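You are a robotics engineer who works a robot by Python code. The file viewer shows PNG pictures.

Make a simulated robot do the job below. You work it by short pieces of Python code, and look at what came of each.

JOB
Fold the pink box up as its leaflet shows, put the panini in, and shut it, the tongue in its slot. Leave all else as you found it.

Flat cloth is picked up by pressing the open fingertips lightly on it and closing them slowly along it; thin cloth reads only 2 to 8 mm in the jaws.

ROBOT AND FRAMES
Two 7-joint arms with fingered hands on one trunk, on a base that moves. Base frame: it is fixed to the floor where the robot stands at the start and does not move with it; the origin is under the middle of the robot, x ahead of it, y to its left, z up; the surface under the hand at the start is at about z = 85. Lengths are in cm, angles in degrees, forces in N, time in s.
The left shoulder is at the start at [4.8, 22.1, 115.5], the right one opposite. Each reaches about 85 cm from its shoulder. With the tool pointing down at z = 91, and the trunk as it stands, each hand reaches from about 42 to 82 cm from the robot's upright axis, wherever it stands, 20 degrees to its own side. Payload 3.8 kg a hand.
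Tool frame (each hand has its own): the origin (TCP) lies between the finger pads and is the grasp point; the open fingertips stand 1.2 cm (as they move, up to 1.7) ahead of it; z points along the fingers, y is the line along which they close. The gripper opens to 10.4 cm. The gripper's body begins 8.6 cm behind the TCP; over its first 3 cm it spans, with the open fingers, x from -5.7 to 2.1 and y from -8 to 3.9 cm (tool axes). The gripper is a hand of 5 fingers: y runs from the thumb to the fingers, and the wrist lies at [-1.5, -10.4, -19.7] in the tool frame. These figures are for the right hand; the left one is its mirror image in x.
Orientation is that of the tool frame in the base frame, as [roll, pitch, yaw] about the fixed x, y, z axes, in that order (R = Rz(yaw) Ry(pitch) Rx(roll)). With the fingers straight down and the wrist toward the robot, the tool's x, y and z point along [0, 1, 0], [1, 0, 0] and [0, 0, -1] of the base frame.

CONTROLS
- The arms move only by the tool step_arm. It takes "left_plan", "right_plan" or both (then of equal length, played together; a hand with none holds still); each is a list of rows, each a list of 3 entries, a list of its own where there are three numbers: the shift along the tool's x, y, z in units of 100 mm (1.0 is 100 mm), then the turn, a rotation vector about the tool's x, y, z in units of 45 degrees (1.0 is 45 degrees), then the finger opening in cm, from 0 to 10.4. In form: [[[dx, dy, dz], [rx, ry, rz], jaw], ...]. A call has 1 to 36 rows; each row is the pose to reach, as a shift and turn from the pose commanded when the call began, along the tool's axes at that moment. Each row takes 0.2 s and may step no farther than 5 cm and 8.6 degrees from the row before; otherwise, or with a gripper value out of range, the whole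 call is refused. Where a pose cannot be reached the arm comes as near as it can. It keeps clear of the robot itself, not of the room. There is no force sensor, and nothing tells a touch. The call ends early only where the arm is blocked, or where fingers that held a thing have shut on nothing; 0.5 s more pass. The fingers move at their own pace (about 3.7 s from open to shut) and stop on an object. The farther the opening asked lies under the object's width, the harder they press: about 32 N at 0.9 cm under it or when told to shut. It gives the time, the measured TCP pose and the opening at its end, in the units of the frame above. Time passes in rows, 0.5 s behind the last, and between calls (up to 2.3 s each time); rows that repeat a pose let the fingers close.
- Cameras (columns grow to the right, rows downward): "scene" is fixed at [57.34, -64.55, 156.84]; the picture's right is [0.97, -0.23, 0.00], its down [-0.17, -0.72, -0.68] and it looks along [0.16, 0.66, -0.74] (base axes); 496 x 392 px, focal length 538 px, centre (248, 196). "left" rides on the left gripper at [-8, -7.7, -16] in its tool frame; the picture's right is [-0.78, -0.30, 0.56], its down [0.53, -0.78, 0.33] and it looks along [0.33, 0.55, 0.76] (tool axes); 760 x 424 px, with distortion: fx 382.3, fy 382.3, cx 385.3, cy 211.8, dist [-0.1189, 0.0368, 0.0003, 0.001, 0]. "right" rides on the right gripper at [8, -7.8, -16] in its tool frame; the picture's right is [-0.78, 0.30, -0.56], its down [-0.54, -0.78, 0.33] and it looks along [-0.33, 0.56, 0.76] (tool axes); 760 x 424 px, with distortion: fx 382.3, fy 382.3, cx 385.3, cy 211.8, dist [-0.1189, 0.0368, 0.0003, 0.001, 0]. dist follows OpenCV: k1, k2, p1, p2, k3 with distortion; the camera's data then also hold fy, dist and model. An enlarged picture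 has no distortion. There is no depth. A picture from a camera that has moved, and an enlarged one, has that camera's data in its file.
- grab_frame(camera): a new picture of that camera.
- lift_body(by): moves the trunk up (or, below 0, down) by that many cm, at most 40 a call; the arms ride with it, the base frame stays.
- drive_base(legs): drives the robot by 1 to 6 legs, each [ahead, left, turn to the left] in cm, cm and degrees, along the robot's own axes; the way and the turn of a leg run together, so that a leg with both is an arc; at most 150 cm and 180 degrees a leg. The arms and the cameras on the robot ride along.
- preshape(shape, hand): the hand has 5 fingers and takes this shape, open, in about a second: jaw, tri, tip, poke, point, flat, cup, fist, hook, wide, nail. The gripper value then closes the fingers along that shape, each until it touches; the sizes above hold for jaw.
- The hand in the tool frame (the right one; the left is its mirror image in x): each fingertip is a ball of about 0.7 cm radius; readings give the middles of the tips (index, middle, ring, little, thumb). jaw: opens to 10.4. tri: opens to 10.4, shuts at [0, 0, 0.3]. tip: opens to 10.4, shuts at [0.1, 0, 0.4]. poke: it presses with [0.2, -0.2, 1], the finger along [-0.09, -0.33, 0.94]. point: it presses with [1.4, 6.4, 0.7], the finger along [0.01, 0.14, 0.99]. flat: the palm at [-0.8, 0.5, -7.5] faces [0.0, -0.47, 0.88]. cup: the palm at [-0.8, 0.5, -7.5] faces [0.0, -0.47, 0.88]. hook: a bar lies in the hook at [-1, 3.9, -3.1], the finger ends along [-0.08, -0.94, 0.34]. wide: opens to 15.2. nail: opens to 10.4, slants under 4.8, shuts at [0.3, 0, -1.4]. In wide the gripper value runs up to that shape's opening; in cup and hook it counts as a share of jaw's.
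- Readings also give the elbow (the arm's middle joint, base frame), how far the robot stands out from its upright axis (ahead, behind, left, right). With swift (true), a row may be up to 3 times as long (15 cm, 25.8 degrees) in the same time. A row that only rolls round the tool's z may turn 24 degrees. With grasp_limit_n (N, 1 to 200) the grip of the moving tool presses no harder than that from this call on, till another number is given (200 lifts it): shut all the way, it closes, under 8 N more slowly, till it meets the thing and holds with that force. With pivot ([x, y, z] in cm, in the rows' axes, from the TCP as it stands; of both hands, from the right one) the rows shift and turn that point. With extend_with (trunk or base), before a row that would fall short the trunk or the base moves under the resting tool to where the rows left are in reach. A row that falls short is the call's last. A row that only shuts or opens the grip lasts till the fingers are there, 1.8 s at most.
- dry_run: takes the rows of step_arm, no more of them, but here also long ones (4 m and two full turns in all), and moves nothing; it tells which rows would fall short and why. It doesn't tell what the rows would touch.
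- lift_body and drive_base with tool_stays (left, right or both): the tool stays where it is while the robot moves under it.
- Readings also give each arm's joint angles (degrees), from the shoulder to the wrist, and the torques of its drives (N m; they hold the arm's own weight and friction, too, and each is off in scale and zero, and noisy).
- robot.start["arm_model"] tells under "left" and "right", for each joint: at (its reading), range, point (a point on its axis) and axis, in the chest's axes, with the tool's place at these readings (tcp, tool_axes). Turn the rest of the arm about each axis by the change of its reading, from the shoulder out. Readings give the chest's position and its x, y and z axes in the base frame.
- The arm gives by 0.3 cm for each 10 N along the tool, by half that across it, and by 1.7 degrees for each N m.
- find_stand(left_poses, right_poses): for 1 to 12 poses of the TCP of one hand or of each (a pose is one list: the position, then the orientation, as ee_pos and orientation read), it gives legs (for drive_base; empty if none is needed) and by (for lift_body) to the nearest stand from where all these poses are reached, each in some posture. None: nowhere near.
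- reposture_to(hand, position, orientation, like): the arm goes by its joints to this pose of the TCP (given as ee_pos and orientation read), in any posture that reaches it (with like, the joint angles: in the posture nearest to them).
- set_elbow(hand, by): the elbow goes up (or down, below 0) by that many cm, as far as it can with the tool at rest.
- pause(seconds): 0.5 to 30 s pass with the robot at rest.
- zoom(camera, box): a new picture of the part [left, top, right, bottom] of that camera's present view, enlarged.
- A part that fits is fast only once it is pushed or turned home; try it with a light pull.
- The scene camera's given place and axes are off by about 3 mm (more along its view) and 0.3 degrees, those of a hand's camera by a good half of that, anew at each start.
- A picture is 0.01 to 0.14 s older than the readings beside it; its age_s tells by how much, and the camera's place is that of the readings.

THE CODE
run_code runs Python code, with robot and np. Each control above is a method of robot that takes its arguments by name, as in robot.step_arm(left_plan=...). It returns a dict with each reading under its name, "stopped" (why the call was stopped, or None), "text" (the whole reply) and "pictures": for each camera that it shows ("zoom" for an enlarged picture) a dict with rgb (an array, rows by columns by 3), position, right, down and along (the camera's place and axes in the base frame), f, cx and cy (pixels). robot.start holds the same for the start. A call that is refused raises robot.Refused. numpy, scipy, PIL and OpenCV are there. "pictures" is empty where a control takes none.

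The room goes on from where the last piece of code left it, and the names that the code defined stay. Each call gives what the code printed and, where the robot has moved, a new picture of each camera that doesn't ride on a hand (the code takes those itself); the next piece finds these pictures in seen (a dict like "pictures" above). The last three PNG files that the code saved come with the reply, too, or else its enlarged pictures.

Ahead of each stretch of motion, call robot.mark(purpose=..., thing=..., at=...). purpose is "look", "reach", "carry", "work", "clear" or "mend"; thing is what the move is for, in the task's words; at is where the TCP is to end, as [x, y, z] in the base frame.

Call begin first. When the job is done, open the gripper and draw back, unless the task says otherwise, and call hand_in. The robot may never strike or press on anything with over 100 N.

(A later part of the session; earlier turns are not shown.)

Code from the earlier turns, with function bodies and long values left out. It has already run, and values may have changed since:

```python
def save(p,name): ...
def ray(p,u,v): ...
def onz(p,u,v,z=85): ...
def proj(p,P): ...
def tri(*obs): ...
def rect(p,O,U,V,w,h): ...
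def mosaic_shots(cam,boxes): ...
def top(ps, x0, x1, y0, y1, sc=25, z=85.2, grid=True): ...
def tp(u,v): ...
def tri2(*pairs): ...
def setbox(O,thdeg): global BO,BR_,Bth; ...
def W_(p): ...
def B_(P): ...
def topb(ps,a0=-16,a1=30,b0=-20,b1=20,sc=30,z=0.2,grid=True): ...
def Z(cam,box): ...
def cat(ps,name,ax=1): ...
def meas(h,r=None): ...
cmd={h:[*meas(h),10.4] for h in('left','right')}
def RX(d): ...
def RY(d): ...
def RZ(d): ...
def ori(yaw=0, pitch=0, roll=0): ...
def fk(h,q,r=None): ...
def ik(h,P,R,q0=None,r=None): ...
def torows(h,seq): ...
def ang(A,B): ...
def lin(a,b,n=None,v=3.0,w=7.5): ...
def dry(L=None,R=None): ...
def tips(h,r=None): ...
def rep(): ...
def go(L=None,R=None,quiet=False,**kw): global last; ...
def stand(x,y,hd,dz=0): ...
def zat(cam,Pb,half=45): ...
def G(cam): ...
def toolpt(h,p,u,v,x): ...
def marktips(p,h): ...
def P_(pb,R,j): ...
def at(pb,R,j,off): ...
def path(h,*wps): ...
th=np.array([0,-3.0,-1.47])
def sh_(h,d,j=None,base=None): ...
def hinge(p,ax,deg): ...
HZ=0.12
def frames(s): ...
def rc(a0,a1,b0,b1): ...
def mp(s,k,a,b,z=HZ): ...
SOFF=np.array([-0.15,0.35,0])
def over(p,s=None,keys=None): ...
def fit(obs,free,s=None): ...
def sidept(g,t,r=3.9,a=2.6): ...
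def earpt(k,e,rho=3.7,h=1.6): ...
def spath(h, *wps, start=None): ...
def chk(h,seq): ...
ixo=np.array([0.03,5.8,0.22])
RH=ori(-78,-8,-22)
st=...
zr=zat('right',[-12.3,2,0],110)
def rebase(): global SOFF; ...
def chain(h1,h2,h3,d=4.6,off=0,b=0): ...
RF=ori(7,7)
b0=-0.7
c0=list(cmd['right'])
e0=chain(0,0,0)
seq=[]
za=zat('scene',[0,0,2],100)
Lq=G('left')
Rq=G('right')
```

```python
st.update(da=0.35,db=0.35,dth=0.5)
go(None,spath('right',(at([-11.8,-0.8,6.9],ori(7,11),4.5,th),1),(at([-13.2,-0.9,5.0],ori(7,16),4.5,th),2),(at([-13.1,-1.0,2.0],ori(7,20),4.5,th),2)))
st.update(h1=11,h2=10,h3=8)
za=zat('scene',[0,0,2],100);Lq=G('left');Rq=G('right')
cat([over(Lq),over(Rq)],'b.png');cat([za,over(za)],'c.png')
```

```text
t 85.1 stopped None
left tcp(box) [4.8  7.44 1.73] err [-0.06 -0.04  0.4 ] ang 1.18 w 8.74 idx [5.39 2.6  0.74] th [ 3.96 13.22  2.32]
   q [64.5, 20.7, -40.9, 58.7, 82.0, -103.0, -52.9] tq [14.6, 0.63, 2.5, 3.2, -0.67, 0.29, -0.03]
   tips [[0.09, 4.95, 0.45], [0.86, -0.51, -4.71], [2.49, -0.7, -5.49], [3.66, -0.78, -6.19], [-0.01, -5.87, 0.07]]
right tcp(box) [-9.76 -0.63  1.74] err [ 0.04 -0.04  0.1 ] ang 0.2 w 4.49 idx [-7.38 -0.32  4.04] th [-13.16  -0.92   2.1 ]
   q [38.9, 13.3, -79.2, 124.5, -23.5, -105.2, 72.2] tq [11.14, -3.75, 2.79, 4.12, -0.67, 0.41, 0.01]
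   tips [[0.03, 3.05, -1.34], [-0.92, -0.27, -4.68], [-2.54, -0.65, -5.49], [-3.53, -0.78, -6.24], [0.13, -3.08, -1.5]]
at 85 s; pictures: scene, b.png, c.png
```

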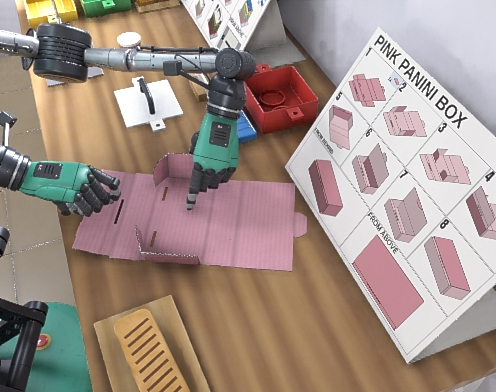

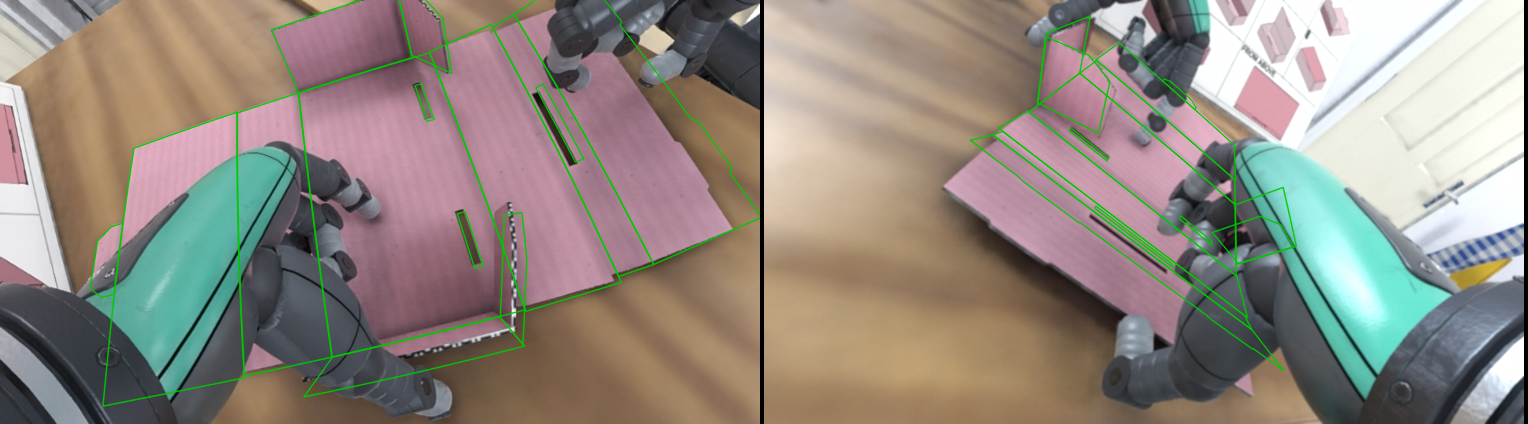

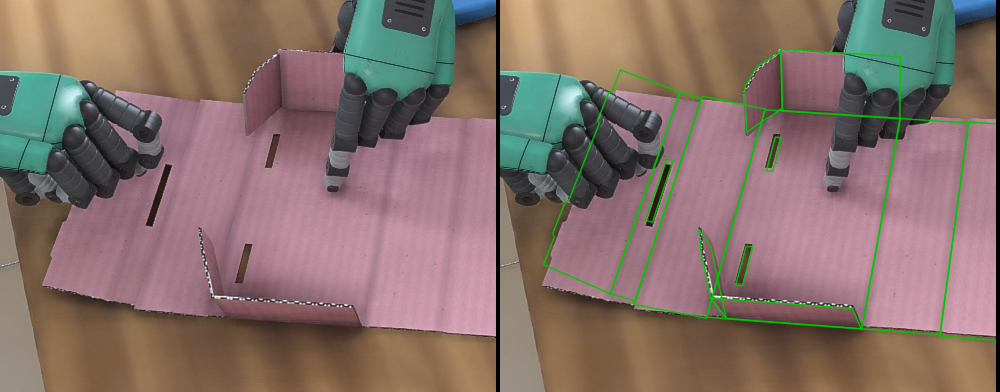

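```python
st=fit([(za,(43,287),'h3',-12.35,-9.1),(za,(116,91),'h3',-12.35,9.1),(za,(134,308),'h1',-6.1,-9.7),(za,(200,100),'h1',-6.1,9.7),(Lq,(732,229),'h3',-12.35,9.1),(Lq,(616,279),'h1',-6.1,9.7),(Rq,(944-764,187),'h3',-12.35,9.1),(za,(275,134),'base',0,6.87),(za,(236,283),'base',0,-6.87),(Lq,(134,149),'h5',23.65,-9.72)],['da','db','dth','h1','h2'],dict(st,h3=2))
print(chain(st['h1'],st['h2'],st['h3']))
print(B_(tri((za,116,91),(Lq,732,229),(Rq,944-764,187))[0]),B_(tri((Lq,732,229),(Rq,944-764,187))[0]))
```

```text
{'da': 0.44, 'db': 0.25, 'dth': 0.77, 'h1': 7.85, 'h2': -2.88} [-0.03  0.06  0.09  0.2   0.07  0.01  0.16 -0.03  0.38  0.09  0.1   0.09
  0.    0.04  0.02  0.28  0.04  0.21 -0.19 -0.08]
[-11.82399442   0.08517382   1.47264174]
[-11.91192217   9.20248677   1.66931062] [-11.8097896    9.12855336   1.39813646]
at 85 s; pictures: none, as the robot has not moved
```

```python
rebase()
go(None,spath('right',(at([-13.6,-1.1,0.85],ori(7,19),4.5,th),2),(at([-12.8,-1.1,0.72],ori(7,19),4.5,th),2),(at([-11.9,-1.1,0.75],ori(7,20),4.5,th),3),(at([-11.0,-1.1,1.1],ori(7,22),4.5,th),2)))
st.update(h1=13,h2=4,h3=3)
za=zat('scene',[0,0,2],100);Lq=G('left');Rq=G('right')
cat([over(Lq),over(Rq)],'b.png');cat([over(za),zat('left',tips('right')[4],80)],'c.png')
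```

```text
t 89.7 stopped None
left tcp(box) [4.47 7.08 1.74] err [-0.05 -0.09  0.41] ang 1.18 w 8.75 idx [4.99 2.24 0.75] th [ 3.7  12.87  2.33]
   q [64.4, 20.7, -40.9, 58.7, 82.0, -103.0, -52.9] tq [14.85, 0.64, 2.36, 2.56, -0.91, 0.21, -0.02]
   tips [[0.09, 4.95, 0.45], [0.86, -0.51, -4.71], [2.49, -0.7, -5.49], [3.66, -0.78, -6.19], [-0.01, -5.87, 0.07]]
right tcp(box) [-7.78 -0.76  0.93] err [-0.09 -0.06  0.07] ang 0.23 w 4.4 idx [-5.47 -0.45  3.31] th [-11.12  -1.05   1.15]
   q [39.4, 15.0, -78.0, 121.7, -23.6, -99.9, 72.6] tq [11.85, -2.92, 3.07, 4.0, -0.73, 0.54, 0.03]
   tips [[0.03, 3.05, -1.34], [-0.92, -0.27, -4.68], [-2.54, -0.65, -5.49], [-3.53, -0.78, -6.24], [0.11, -3.03, -1.45]]
at 91 s; pictures: scene, b.png, c.png
```

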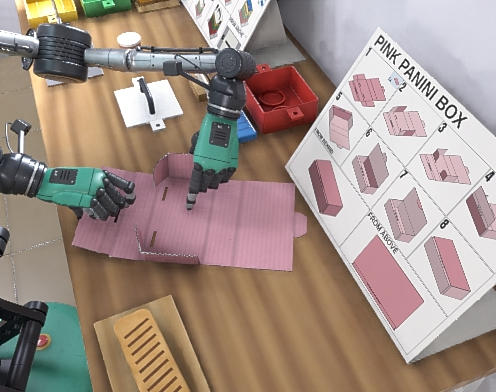

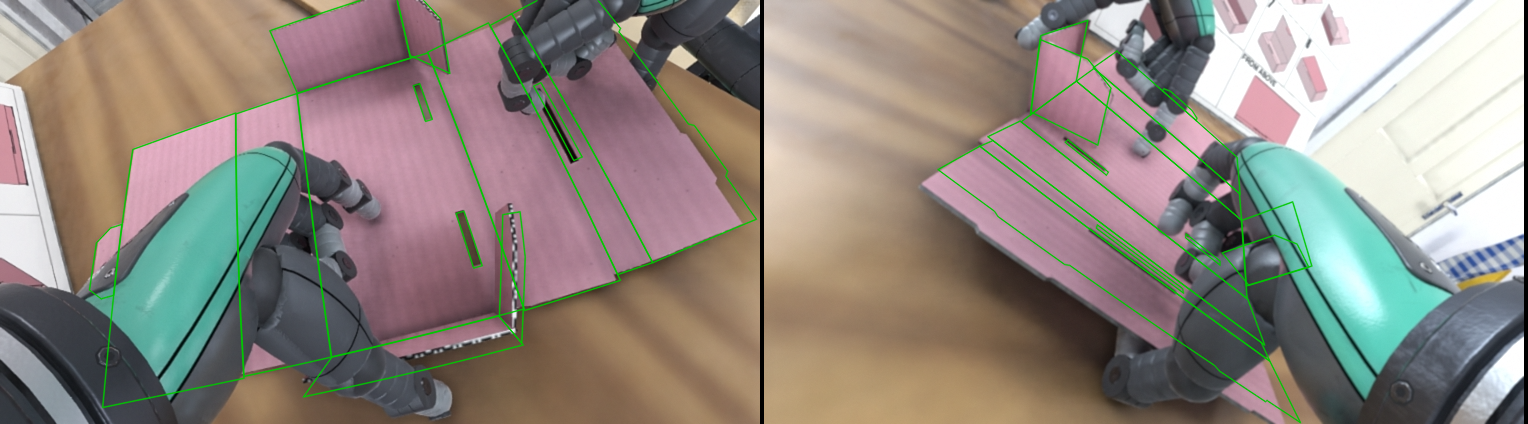

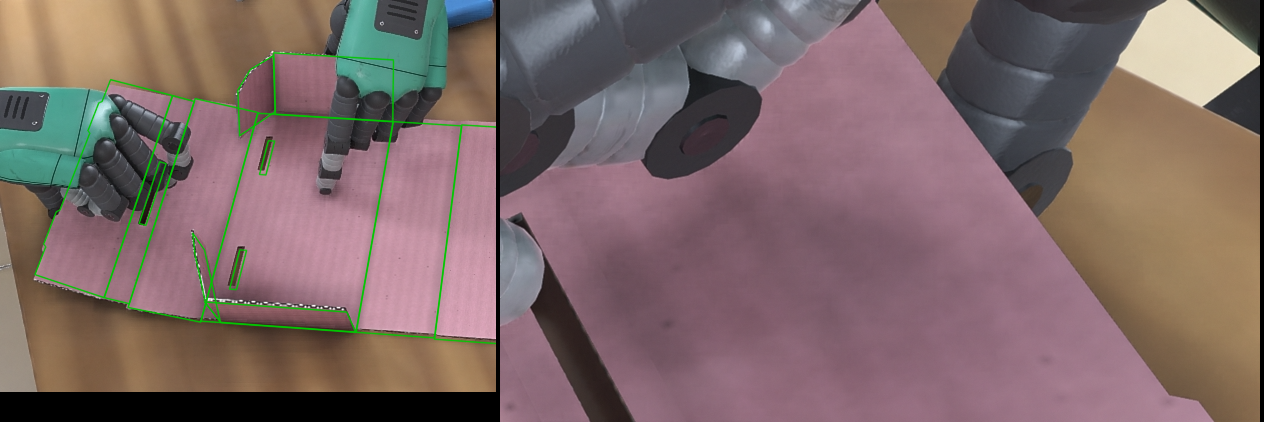

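```python
sts=[((16,8,5),3.1),((27,15,9),2.8),((40,22,14),2.6),((54,32,20),2.6),((66,43,27),2.6),((73,53,33),2.6)]
wps=[(at(chain(*s,d=d,off=0.88,b=-1.2),ori(7,23),4.5,th),n) for (s,d),n in zip(sts,(2,3,3,3,3,3))]
seq=spath('right',*wps);chk('right',seq)
robot.mark(purpose="work",thing="front wall of the pink box",at=seq[-1][0].tolist())
go(None,seq)
st.update(h1=70,h2=54,h3=35)
za=zat('scene',[1,0,3],100);Lq=G('left');Rq=G('right')
cat([over(Lq),over(Rq)],'b.png');cat([za,over(za)],'c.png')
```

```text
right 17 max step 1.13 max turn 0.5
t 94.5 stopped None
left tcp(box) [4.47 7.06 1.74] err [-0.05 -0.11  0.41] ang 1.21 w 8.73 idx [4.82 2.15 0.86] th [ 3.69 12.85  2.33]
   q [64.4, 20.7, -40.9, 58.7, 82.0, -102.9, -52.9] tq [14.36, 1.11, 2.4, 2.42, -0.88, -0.1, -0.06]
   tips [[-0.14, 4.98, 0.41], [0.86, -0.51, -4.71], [2.49, -0.7, -5.49], [3.66, -0.78, -6.19], [-0.01, -5.87, 0.07]]
right tcp(box) [ 3.66 -0.79  7.97] err [-0.01  0.01  0.38] ang 0.3 w 4.53 idx [ 5.93 -0.48 10.39] th [ 0.21 -1.11  8.18]
   q [49.6, 13.0, -63.1, 113.0, -9.8, -92.8, 62.5] tq [12.4, -1.61, 2.45, 2.15, -0.03, -0.39, -0.17]
   tips [[0.03, 3.05, -1.34], [-0.92, -0.27, -4.68], [-2.54, -0.65, -5.49], [-3.53, -0.78, -6.24], [0.11, -3.11, -1.53]]
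at 95 s; pictures: scene, b.png, c.png
```

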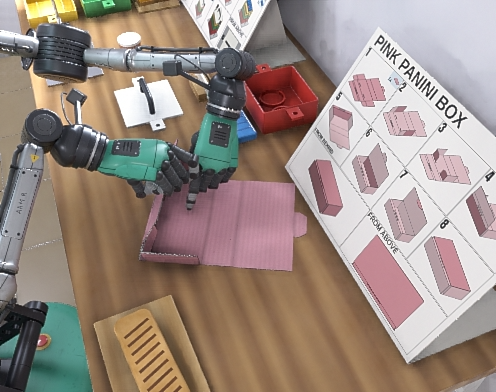

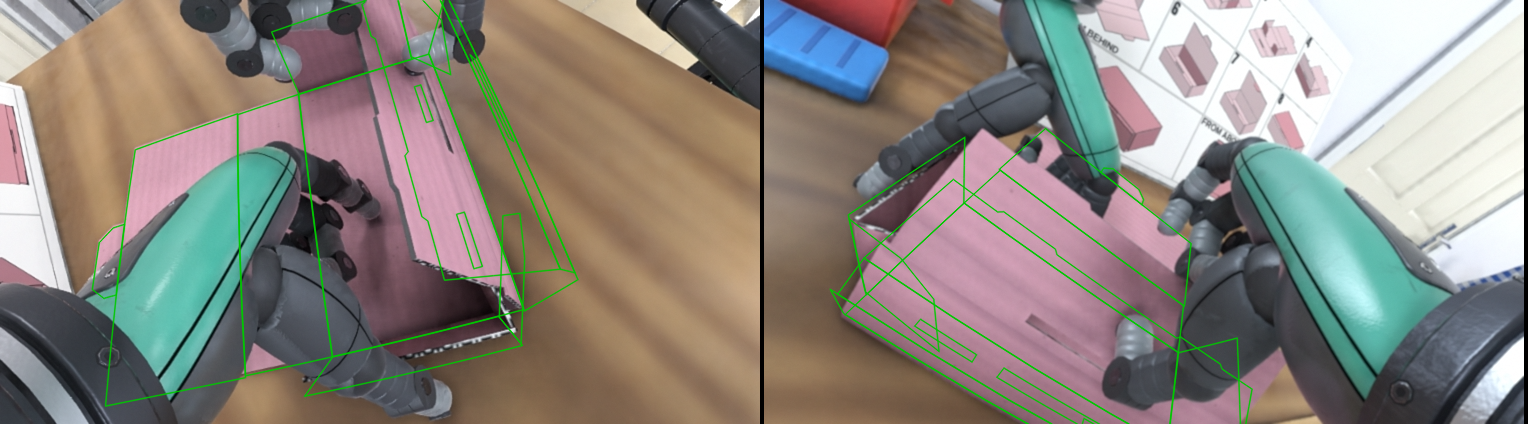

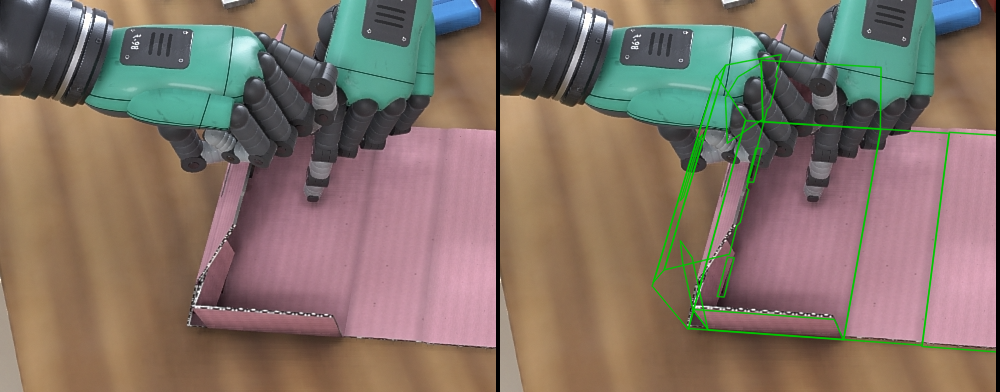

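```python
za=zat('scene',[1.5,-8,4],42);zl=zat('left',[0.5,8.5,5],110);zr=zat('right',[0,8.5,4],170)
cat([za,zl],'a.png');cat([zr],'b.png')
```

```text
at 97 s; pictures: a.png, b.png
```

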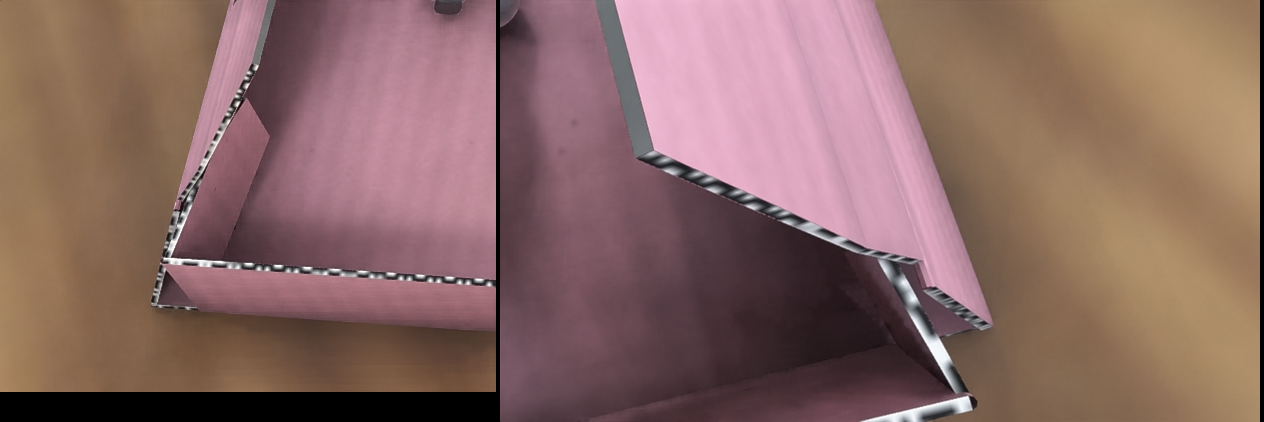

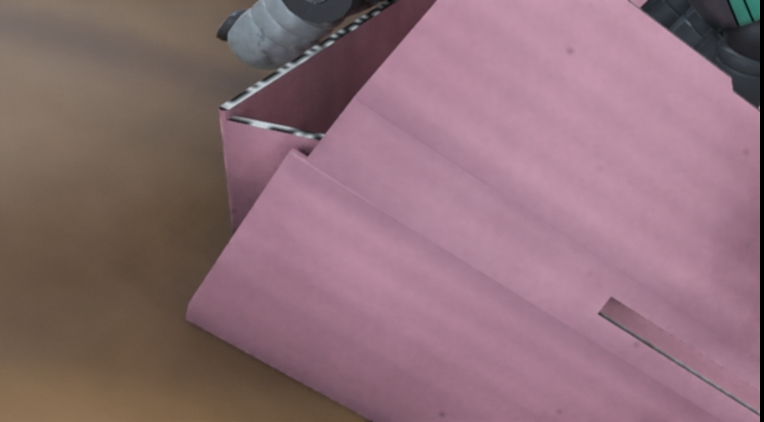

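```python
st=fit([(za,(255,66),'h3',-12.35,-9.1),(za,(177,211),'h1',-6.1,-9.7),(za,(154,304),'h1',-1.33,-9.7),(za,(164,262),'sR',0,-14.52),(za,(269,137),'eR',-5.13,-9.82),
 (zl,(646-500,155),'h3',-12.35,9.1),(zl,(928-500,289),'h1',-6.1,9.7),(zl,(866-500,254),'h2',-7.75,9.4),(zl,(985-500,326),'h1',-1.33,9.7),(zl,(971-500,402),'sL',0,14.52),
 (zr,(297,150),'h1',-6.1,9.7),(zr,(357,94),'h2',-7.75,9.4),(zr,(225,106),'sL',0,14.52),(zr,(190,310),'h1',-1.33,9.7),(Rq,(982-764,128),'h3',-12.35,9.1)],['da','db','dth','h1','h2','h3','sL','sR','eR'],dict(st,h1=95,h2=25,h3=15,eR=100))
st['eL']=st['eR']
cat([over(za),over(zl)],'a.png');cat([over(zr),over(Lq)],'b.png')
```

```text
{'da': 0.02, 'db': 0.07, 'dth': -0.02, 'h1': 106.46, 'h2': 10.12, 'h3': -1.62, 'sL': 72.43, 'sR': 69.56, 'eR': 103.08} [ 0.    0.06  0.03  0.11 -0.    0.23 -0.01  0.04 -0.05  0.18  0.08  0.11
  0.11  0.15  0.09  0.1   0.23  0.27  0.14  0.2   0.05  0.02  0.1   0.05
  0.2   0.02  0.1  -0.05  0.03  0.  ]
at 97 s; pictures: a.png, b.png
```

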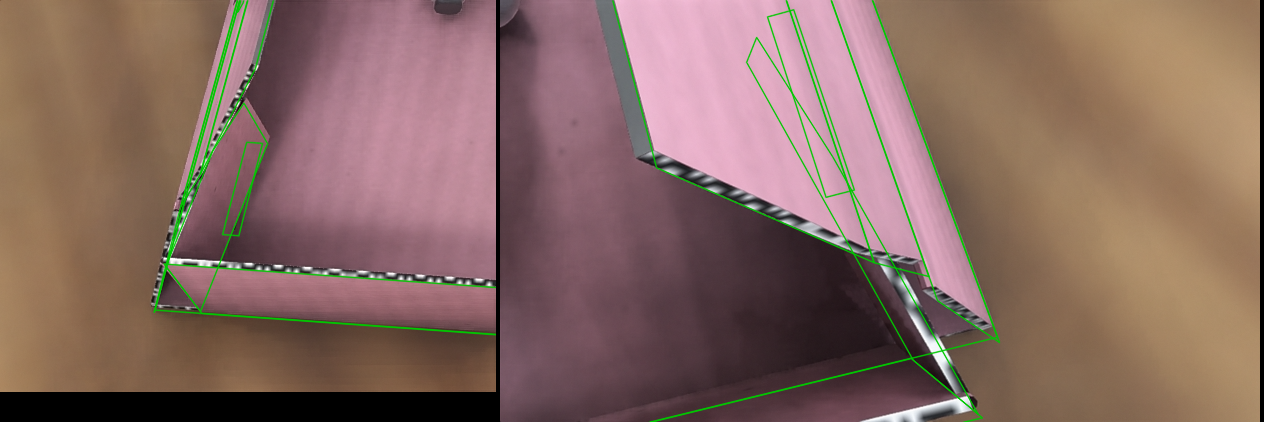

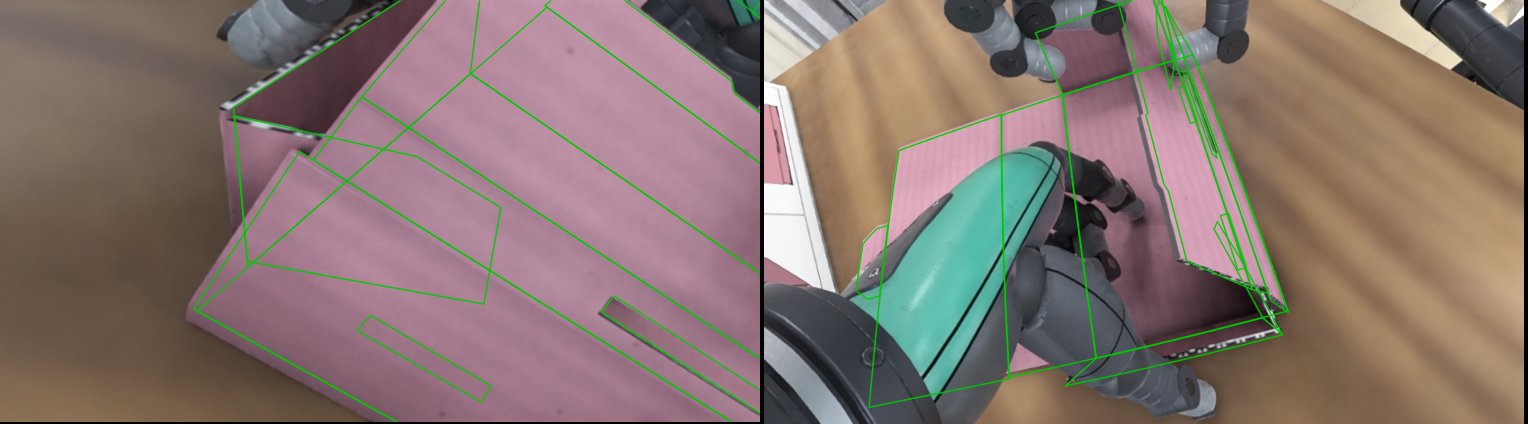

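```python
st.update(da=0,db=0,dth=0)
Rp=spath('right',(at([-3.3,-1.3,8.9],ori(7,23),4.5,th),2),(at([-7.2,-1.5,9.2],ori(6,23),4.5,th),2),(at([-9.0,-1.8,11],ori(5,23),4.5,th),2),(P_([-7.2,-2.0,13.8],ori(4,22),4.5),2))
Lp=[cmd['left']]*4+path('left',(at([5.6,1.9,1.6],RH,10.4,ixo),1),(at([7.2,2.0,1.5],RH,10.4,ixo),1),(at([7.2,2.0,0.45],RH,10.4,ixo),2))
chk('right',Rp);chk('left',Lp)
robot.mark(purpose="clear",thing="front wall of the pink box",at=Rp[-1][0].tolist())
go(Lp,Rp)
st.update(h1=57,h2=0,h3=0,eL=72,eR=70)
za=zat('scene',[0,0,3],100);Lq=G('left');Rq=G('right')
cat([over(Lq),over(Rq)],'b.png');cat([za,over(za)],'c.png')
```

```text
right 8 max step 2.12 max turn 0.71
left 8 max step 1.61 max turn 0.0
t 99.4 stopped None
left tcp(box) [6.68 7.66 1.68] err [ 0.13 -0.03  0.27] ang 0.5 w 9.39 idx [7.14 2.14 0.73] th [ 5.9  13.44  2.34]
   q [69.3, 17.1, -42.2, 48.1, 80.3, -103.0, -57.7] tq [18.58, -0.29, 4.8, 4.54, 0.35, 0.21, 0.05]
   tips [[-0.12, 5.61, 0.33], [0.86, -0.51, -4.71], [2.49, -0.7, -5.49], [3.66, -0.78, -6.19], [-0.01, -5.87, 0.07]]
right tcp(box) [-7.06 -1.91 13.87] err [0.14 0.09 0.07] ang 0.21 w 4.48 idx [-4.74 -1.71 16.26] th [-10.37  -2.    14.19]
   q [41.3, 2.6, -63.2, 129.5, -24.5, -114.7, 52.0] tq [13.09, -4.48, 1.91, 3.0, -0.57, 0.87, -0.01]
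   tips [[0.03, 3.05, -1.34], [-0.88, -0.42, -4.67], [-2.54, -0.65, -5.49], [-3.53, -0.78, -6.24], [0.15, -2.95, -1.54]]
at 100 s; pictures: scene, b.png, c.png
```

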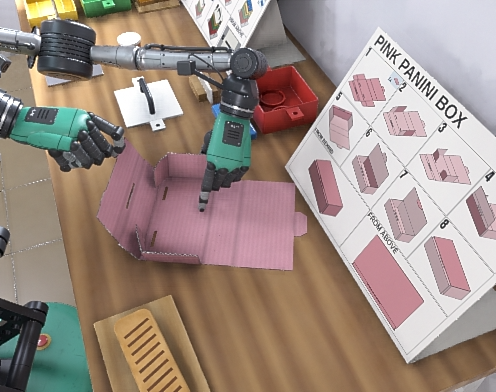

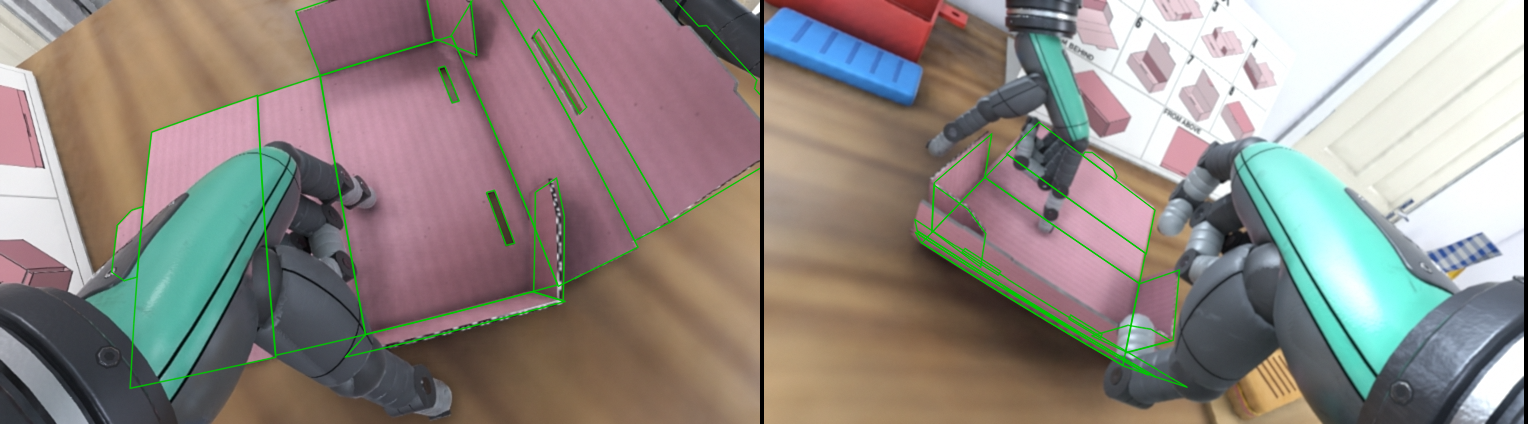

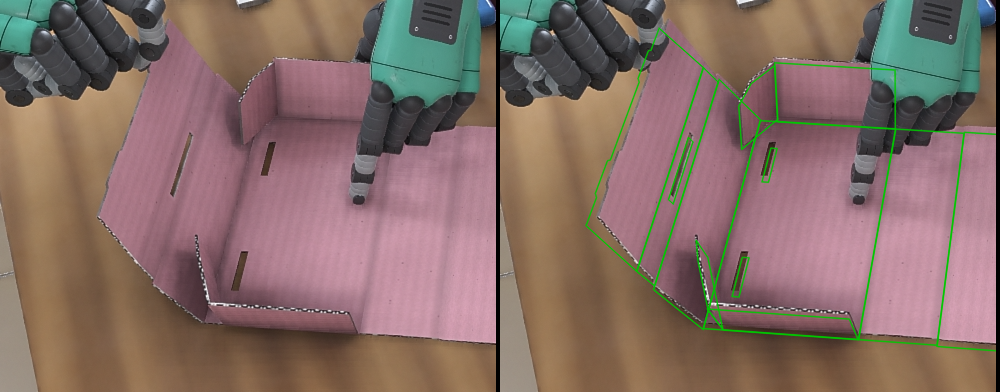

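```python
st['h1']=62
def fj(w): return np.array([-1.1,w/2+0.7,0.38])
def tj(w): return np.array([0,-(w/2+0.78),0.25])
robot.mark(purpose="reach",thing="inner front wall of the pink box",at=at([-7.7,-3.0,8.2],ori(3,27),4,fj(4))[0].tolist())
last=robot.preshape(shape="jaw",hand="right");cmd['right'][2]=10.4
Rp=spath('right',(at([-8.2,-3.0,11.6],ori(4,27),4,fj(4)),11),(at([-7.7,-3.0,8.2],ori(3,27),4,fj(4)),3))
for p in Rp: p[2]=4.0
q=last['right_joint angles']
for p in Rp[::3]:
    q,e,el=ik('right',p[0],p[1],q);print(q,e,el)
go(None,Rp)
print(last['right_elbow'],tips('right').round(2))
za=zat('scene',[-6,-2,8],70);Lq=G('left');Rq=G('right')
cat([over(Lq),over(Rq)],'b.png');cat([marktips(za,'right'),over(za)],'c.png')
```

```text
[  39.    2.  -64.  131.  -28. -115.   51.] 0.0 [ 25. -23.  91.]
[  36.    2.  -67.  132.  -33. -115.   50.] 0.0 [ 24. -22.  90.]
[  35.    3.  -70.  133.  -35. -114.   52.] 0.0 [ 23. -23.  90.]
[  34.    5.  -72.  133.  -38. -113.   55.] 0.0 [ 23. -24.  90.]
[  32.    8.  -74.  131.  -39. -109.   59.] 0.0 [ 21. -25.  89.]
t 104.2 stopped None
left tcp(box) [6.52 7.72 1.61] err [-0.03  0.03  0.2 ] ang 0.28 w 9.7 idx [7.29 1.72 0.82] th [ 5.75 13.5   2.29]
   q [69.1, 17.1, -42.3, 48.3, 80.2, -102.9, -57.6] tq [19.9, -0.36, 4.98, 4.91, 0.56, 0.05, 0.06]
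   tips [[0.02, 6.1, 0.01], [0.86, -0.51, -4.71], [2.49, -0.7, -5.49], [3.66, -0.78, -6.19], [-0.01, -5.87, 0.07]]
right tcp(box) [-10.37  -1.74   7.68] err [-0.04  0.3   0.37] ang 0.55 w 4.19 idx [-7.82 -1.05  8.62] th [-12.7   -1.89   6.02]
   q [28.6, 7.6, -73.4, 129.5, -42.2, -106.2, 58.3] tq [7.58, -3.12, 1.38, 2.65, -0.17, 0.01, 0.03]
   tips [[0.56, 2.73, 0.36], [-1.1, 2.73, 0.43], [-2.68, 2.77, -0.02], [-4.25, 3.0, -1.17], [-0.04, -2.83, 0.4]]
[19.98, -24.3, 88.37] [[ -7.82  -1.05   8.62]
 [ -7.7   -2.71   8.56]
 [ -7.8   -4.3    8.97]
 [ -8.05  -5.88  10.1 ]
 [-12.7   -1.89   6.02]]
at 105 s; pictures: scene, b.png, c.png
```

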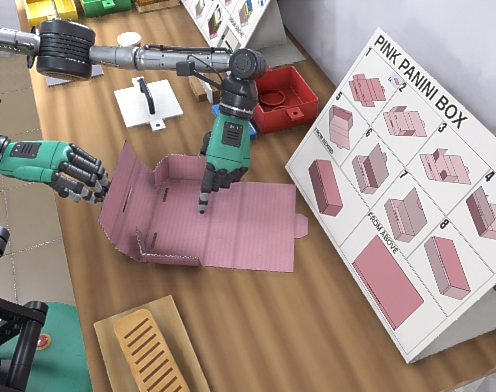

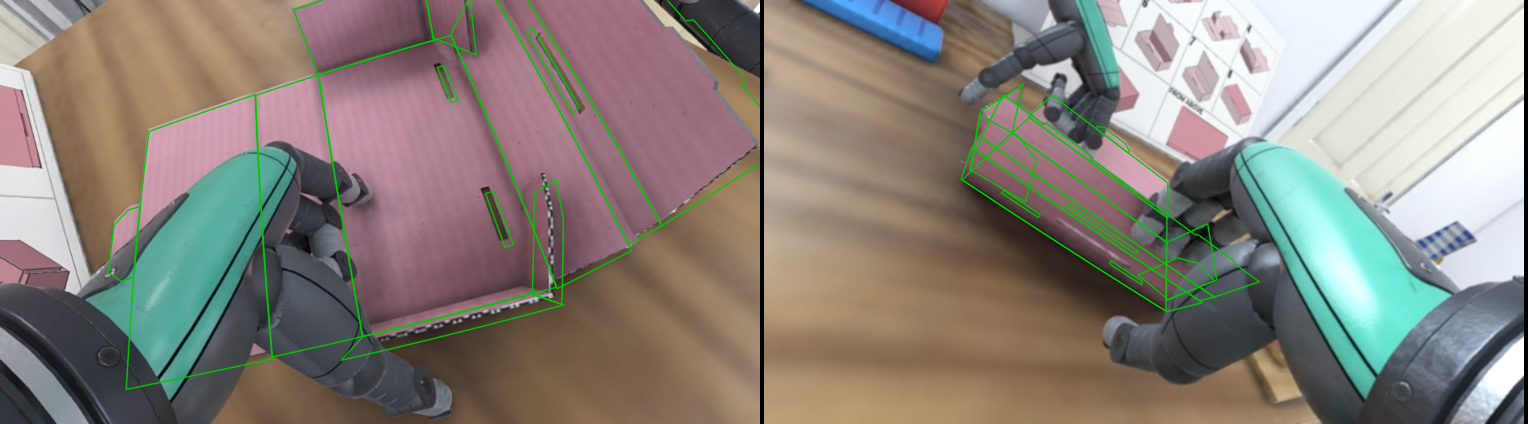

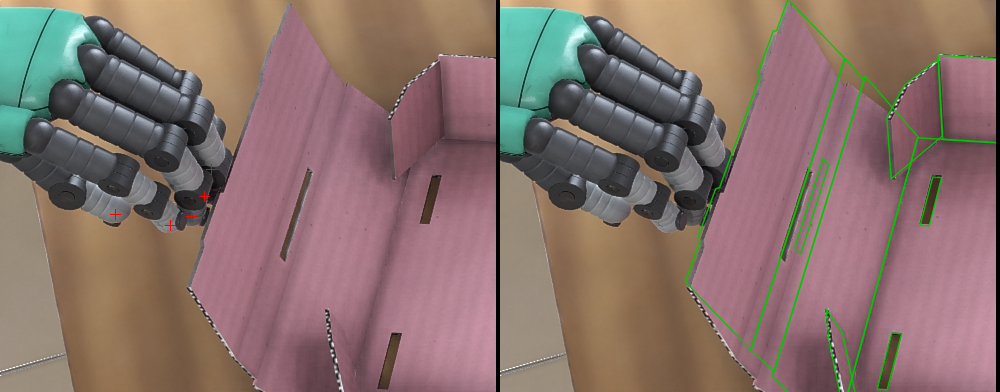

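```python
st.update(da=0.25)
sts=[((68,6,4),3.7,27,4,2),((88,8,4),3.7,29,4,3),((104,12,6),3.6,30,4.4,3),((103,35,12),3.6,28,5.2,3),((100,55,15),3.6,24,5.6,3),((97,70,17),3.6,21,5.6,3)]
seq=spath('right',*[(at(chain(*s,d=d,off=0.85,b=-3.0),ori(2,p),w,fj(w)),n) for s,d,p,w,n in sts]);chk('right',seq)
robot.mark(purpose="work",thing="inner front wall of the pink box",at=seq[-1][0].tolist())
go(path('left',(sh_('left',[0,0,-0.2]),1)),seq)
print(tips('right').round(2))
st.update(h1=97,h2=70,h3=17,eL=95,eR=95,sL=80,sR=80)
za=zat('scene',[2,-4,4],70);Lq=G('left');Rq=G('right')
cat([over(Lq),over(Rq)],'b.png');cat([za,over(za)],'c.png');cat([Lq,Rq],'a.png')
```

```text
right 17 max step 1.65 max turn 1.33
t 108.6 stopped None
left tcp(box) [6.54 7.6  1.46] err [-0.01 -0.09  0.25] ang 0.79 w 9.7 idx [7.31 1.65 0.72] th [ 5.76 13.39  2.08]
   q [69.1, 16.9, -42.1, 47.7, 80.4, -102.8, -58.1] tq [18.47, -0.18, 3.69, 3.49, -0.18, 0.1, 0.02]
   tips [[0.02, 6.04, 0.03], [0.86, -0.51, -4.71], [2.49, -0.7, -5.49], [3.66, -0.78, -6.19], [-0.01, -5.87, 0.07]]
right tcp(box) [ 1.42 -2.08  5.19] err [ 0.1  -0.06  0.27] ang 0.31 w 5.45 idx [ 4.82 -1.28  6.12] th [-1.72 -2.23  3.68]
   q [34.2, 6.7, -56.6, 114.4, -24.7, -93.8, 55.6] tq [12.16, -3.44, 1.77, 3.76, -0.36, 0.4, -0.01]
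   tips [[0.69, 3.53, 0.37], [-1.04, 3.19, 0.4], [-2.71, 3.49, 0.0], [-4.31, 3.76, -1.21], [-0.05, -3.48, 0.27]]
[[ 4.82 -1.28  6.12]
 [ 4.57 -3.02  5.97]
 [ 4.76 -4.68  6.46]
 [ 4.62 -6.29  7.69]
 [-1.72 -2.23  3.68]]
at 109 s; pictures: scene, b.png, c.png, a.png
```

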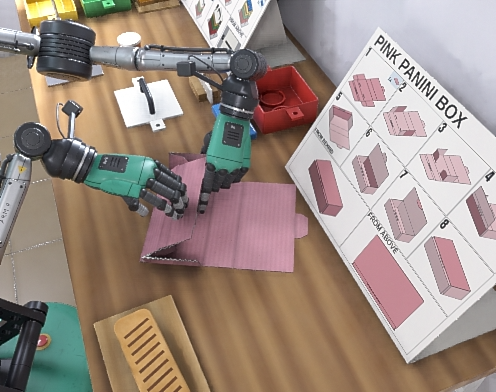

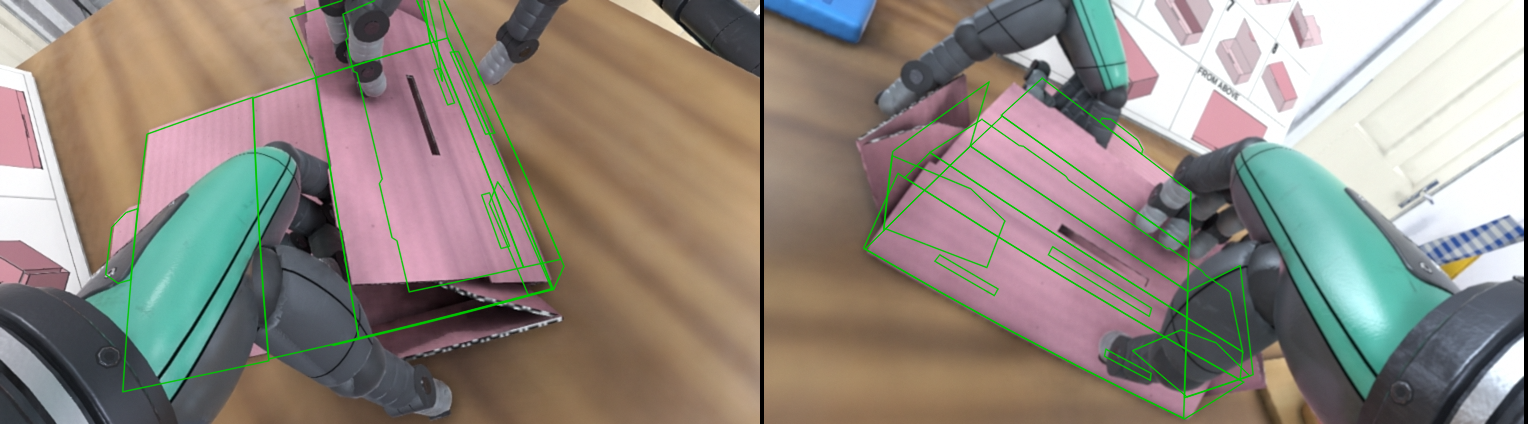

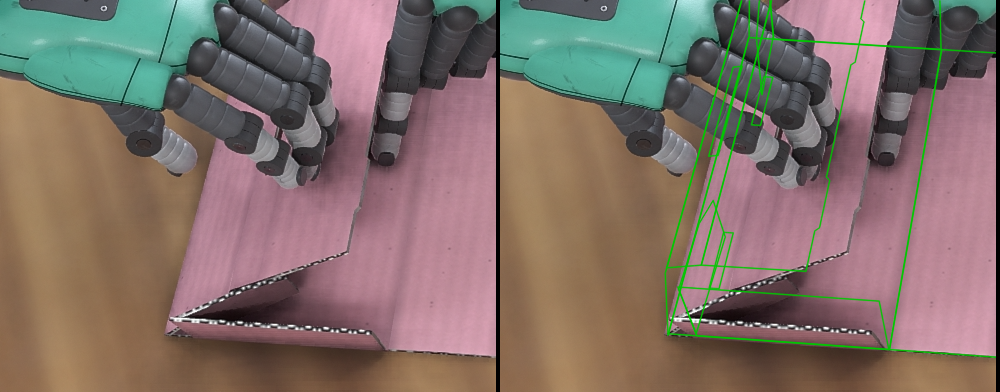

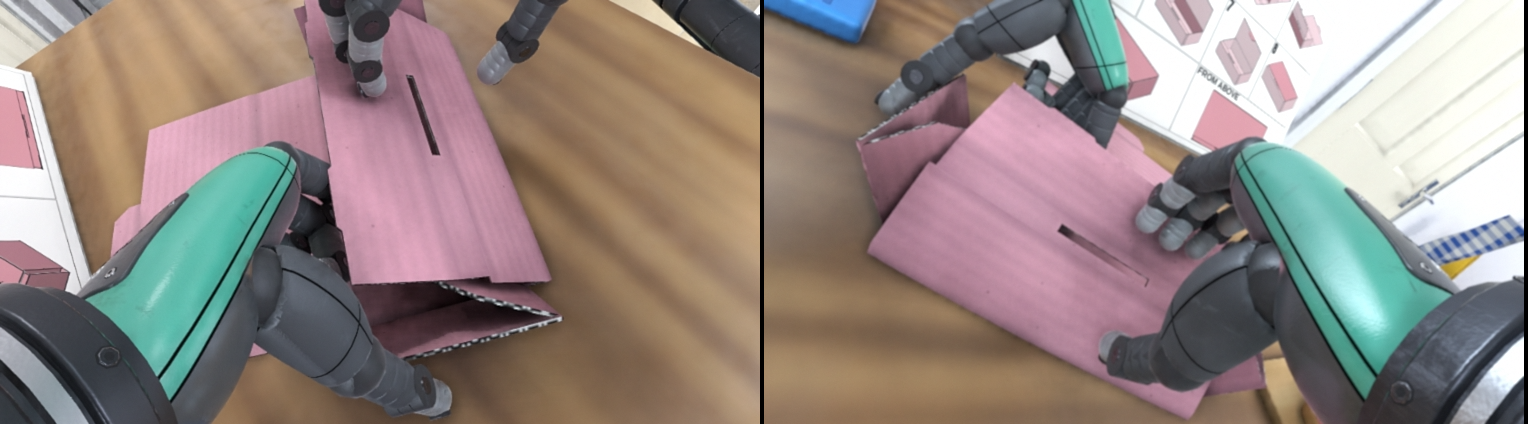

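```python
st=fit([(za,(348,252),'h3',-12.35,-9.1),(za,(230,291),'h1',-6.1,-9.7),(za,(167,333),'h1',-1.33,-9.7),(za,(172,320),'sR',0,-14.52),(za,(369,332),'sR',8.92,-14.52),
 (Lq,(354,284),'h3',-12.35,9.1),(Lq,(490,281),'h1',-6.1,9.7),(Lq,(547,280),'h1',-1.33,9.7),(Lq,(561,318),'sL',0,14.52),(Lq,(151,129),'h5',23.65,-9.72),
 (Rq,(931-764,162),'h1',-6.1,9.7),(Rq,(858-764,140),'sL',0,14.52),(Rq,(871-764,248),'h1',-1.33,9.7),(Rq,(1017-764,86),'h3',-12.35,9.1),(Rq,(1189-764,415),'h1',-1.33,-9.7)],['da','db','dth','h1','h2','h3','sL','sR'],dict(st,h1=130,h2=25,h3=5,eR=135,eL=135))
cat([over(za),over(Lq)],'a.png');cat([over(Rq)],'b.png')
```

```text
{'da': 0.29, 'db': -0.27, 'dth': -0.23, 'h1': 132.7, 'h2': 10.65, 'h3': 10.08, 'sL': 60.87, 'sR': 65.27} [-0.19  0.11 -0.18  0.34 -0.04  0.3  -0.05 -0.06  0.21  0.08 -0.18  0.07
  0.12  0.16  0.14  0.27 -0.04  0.24 -0.38  0.11  0.03  0.09  0.21  0.05
 -0.07  0.09 -0.07 -0.07 -0.11  0.34]
at 109 s; pictures: a.png, b.png
```

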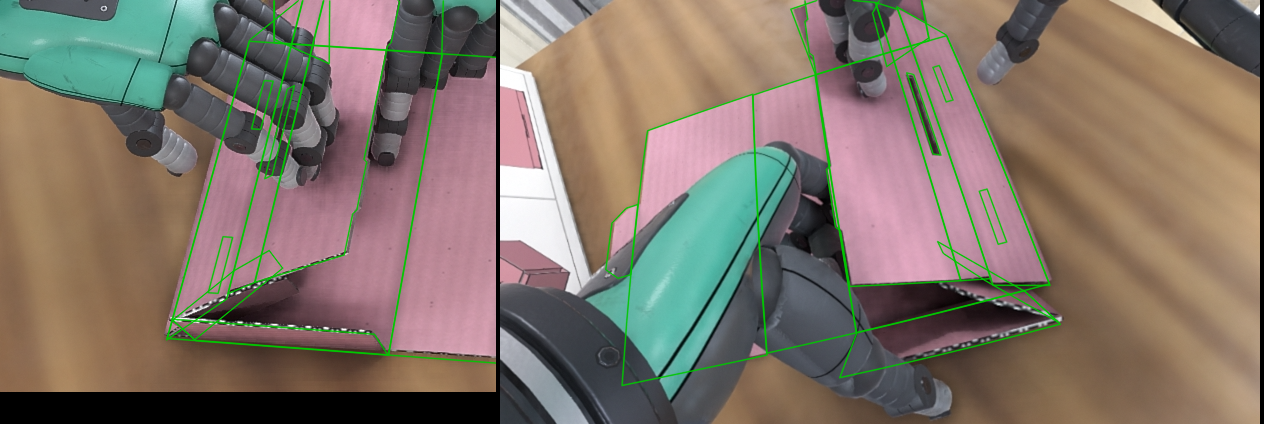

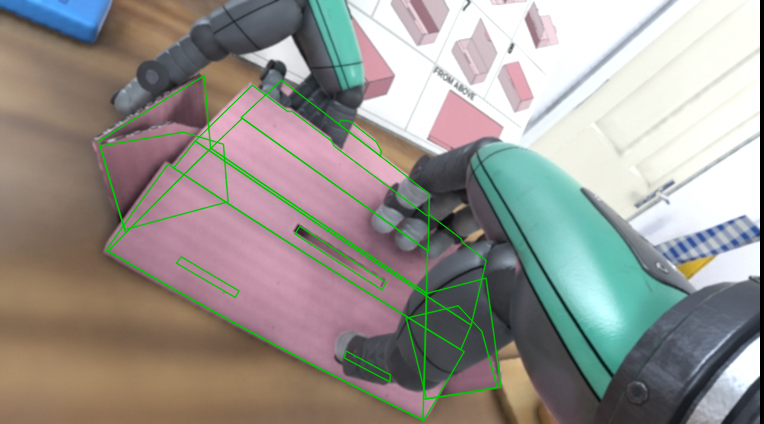

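```python
st.update(da=0.29,db=0,dth=0)
robot.mark(purpose="mend",thing="inner front wall of the pink box",at=at([-0.1,-2.3,3.1],ori(1,42),8.3,tj(8.3))[0].tolist())
seq=spath('right',(at([-0.5,-2.3,3.2],ori(1,36),5.8,tj(5.8)),3),(at([-0.1,-2.3,3.1],ori(1,44),8.3,tj(8.3)),6),(at([-0.1,-2.3,3.1],ori(1,42),8.3,tj(8.3)),2));chk('right',seq)
go(None,seq)
print(tips('right').round(2))
st.update(h1=124,h2=2,h3=2,eL=125,eR=125,sL=65,sR=67)
za=zat('scene',[2,-4,5],70);Lq=G('left');Rq=G('right')
cat([over(Lq,keys=['h1','h2','h3']),over(Rq,keys=['h1','h2','h3'])],'b.png');cat([za,over(za)],'c.png')
```

```text
right 11 max step 0.46 max turn 5.01
t 111.7 stopped None
left tcp(box) [6.51 7.59 1.47] err [-0.04 -0.1   0.26] ang 0.81 w 9.7 idx [7.25 1.64 0.73] th [ 5.76 13.38  2.09]
   q [69.1, 17.0, -42.1, 47.9, 80.4, -102.8, -58.1] tq [18.23, 0.39, 3.79, 3.7, -0.18, 0.26, 0.05]
   tips [[0.02, 6.04, 0.03], [0.86, -0.51, -4.71], [2.49, -0.7, -5.49], [3.66, -0.78, -6.19], [-0.01, -5.87, 0.07]]
right tcp(box) [ 3.37 -2.27  6.67] err [-0.03 -0.03  0.09] ang 0.24 w 8.59 idx [ 7.23 -1.58  9.61] th [-0.19 -2.37  3.07]
   q [34.5, 12.6, -65.2, 113.0, -44.0, -84.3, 67.6] tq [12.52, -2.94, 2.38, 3.65, -0.63, 0.32, -0.03]
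   tips [[0.62, 4.84, 0.4], [-1.14, 4.9, 0.41], [-2.65, 4.96, 0.05], [-4.27, 4.63, -1.4], [-0.03, -5.05, 0.3]]
[[ 7.23 -1.58  9.61]
 [ 7.31 -3.34  9.64]
 [ 7.15 -4.85  9.94]
 [ 5.97 -6.5  10.8 ]
 [-0.19 -2.37  3.07]]
at 112 s; pictures: scene, b.png, c.png
```

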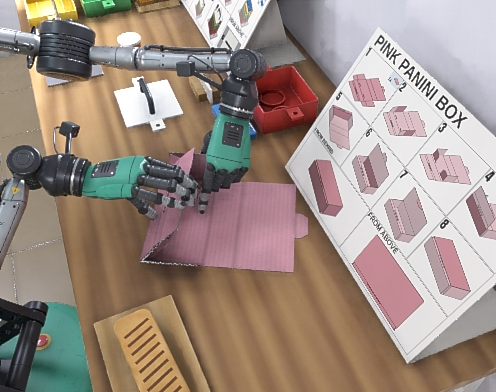

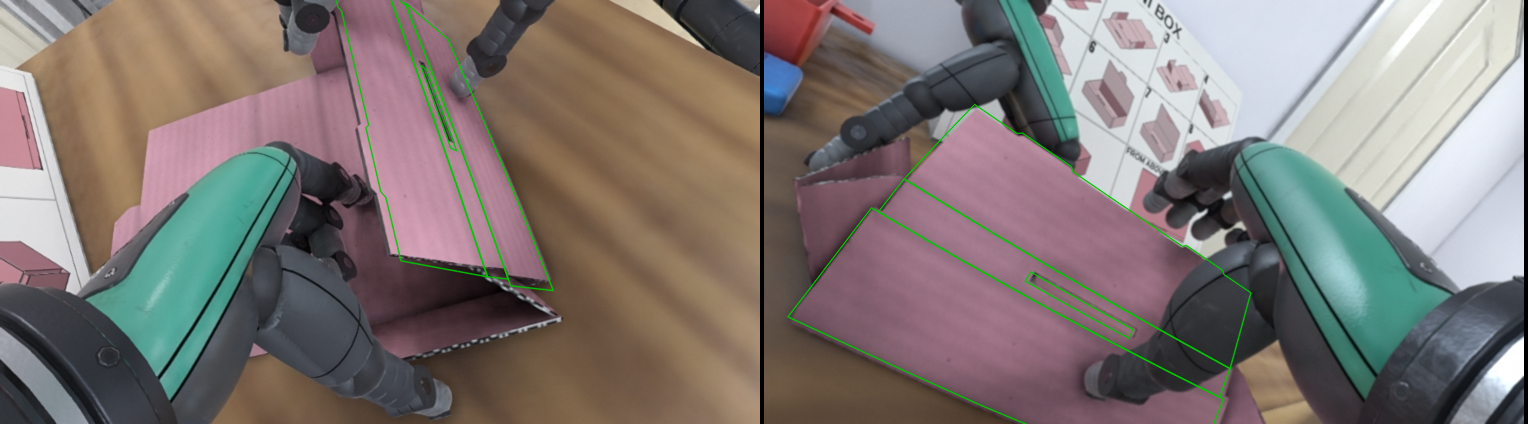

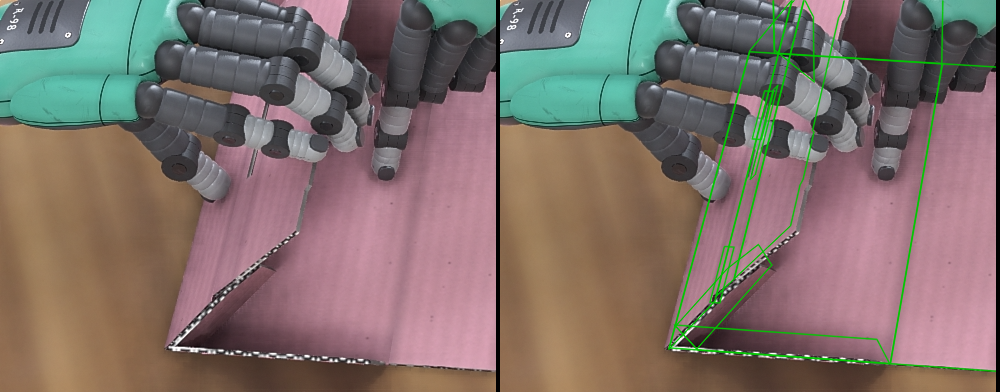

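```python
eT=np.array([-1.1,4.1,-0.75])
robot.mark(purpose="work",thing="inner front wall of the pink box",at=at([4.3,-3.3,6.4],ori(1,25),8.3,eT)[0].tolist())
seq=spath('right',(at([5.5,-3.3,9.0],ori(1,40.5),8.3,eT),3),(at([5.3,-3.3,8.2],ori(1,36.5),8.3,eT),3),(at([5.0,-3.3,7.3],ori(1,31.5),8.3,eT),2),(at([4.3,-3.3,6.4],ori(1,26),8.3,eT),3));chk('right',seq)
go(path('left',(sh_('left',[0,0,-0.2]),1)),seq)
print(tips('right').round(2))
st.update(h1=85,h2=40,h3=40,eL=85,eR=85,sL=65,sR=65)
za=zat('scene',[2,-4,5],70);Lq=G('left');Rq=G('right')
cat([Lq,Rq],'b.png');cat([za,over(za)],'c.png')
```

```text
right 11 max step 0.44 max turn 2.5
t 114.8 stopped None
left tcp(box) [6.56 7.59 1.41] err [ 0.01 -0.1   0.4 ] ang 1.07 w 9.7 idx [7.17 1.72 0.6 ] th [ 5.81 13.44  2.04]
   q [69.0, 17.0, -41.9, 47.9, 80.5, -102.7, -58.2] tq [16.62, -0.63, 2.31, 3.17, -0.52, 0.43, 0.04]
   tips [[-0.05, 5.95, 0.18], [0.86, -0.51, -4.71], [2.49, -0.7, -5.49], [3.66, -0.78, -6.19], [-0.02, -5.93, 0.04]]
right tcp(box) [ 0.95 -2.16  4.17] err [0.03 0.1  0.24] ang 0.41 w 8.11 idx [ 5.46 -1.44  5.95] th [-3.37 -2.32  1.64]
   q [32.9, 9.4, -60.5, 115.1, -30.6, -91.3, 60.2] tq [10.53, -3.75, 1.35, 3.87, -0.32, 0.25, -0.02]
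   tips [[0.62, 4.84, 0.4], [-1.14, 4.9, 0.41], [-2.65, 4.96, 0.05], [-4.29, 5.08, -1.7], [-0.06, -5.0, 0.35]]
[[ 5.46 -1.44  5.95]
 [ 5.55 -3.2   5.98]
 [ 5.48 -4.71  6.33]
 [ 4.84 -6.36  7.96]
 [-3.37 -2.32  1.64]]
at 115 s; pictures: scene, b.png, c.png
```

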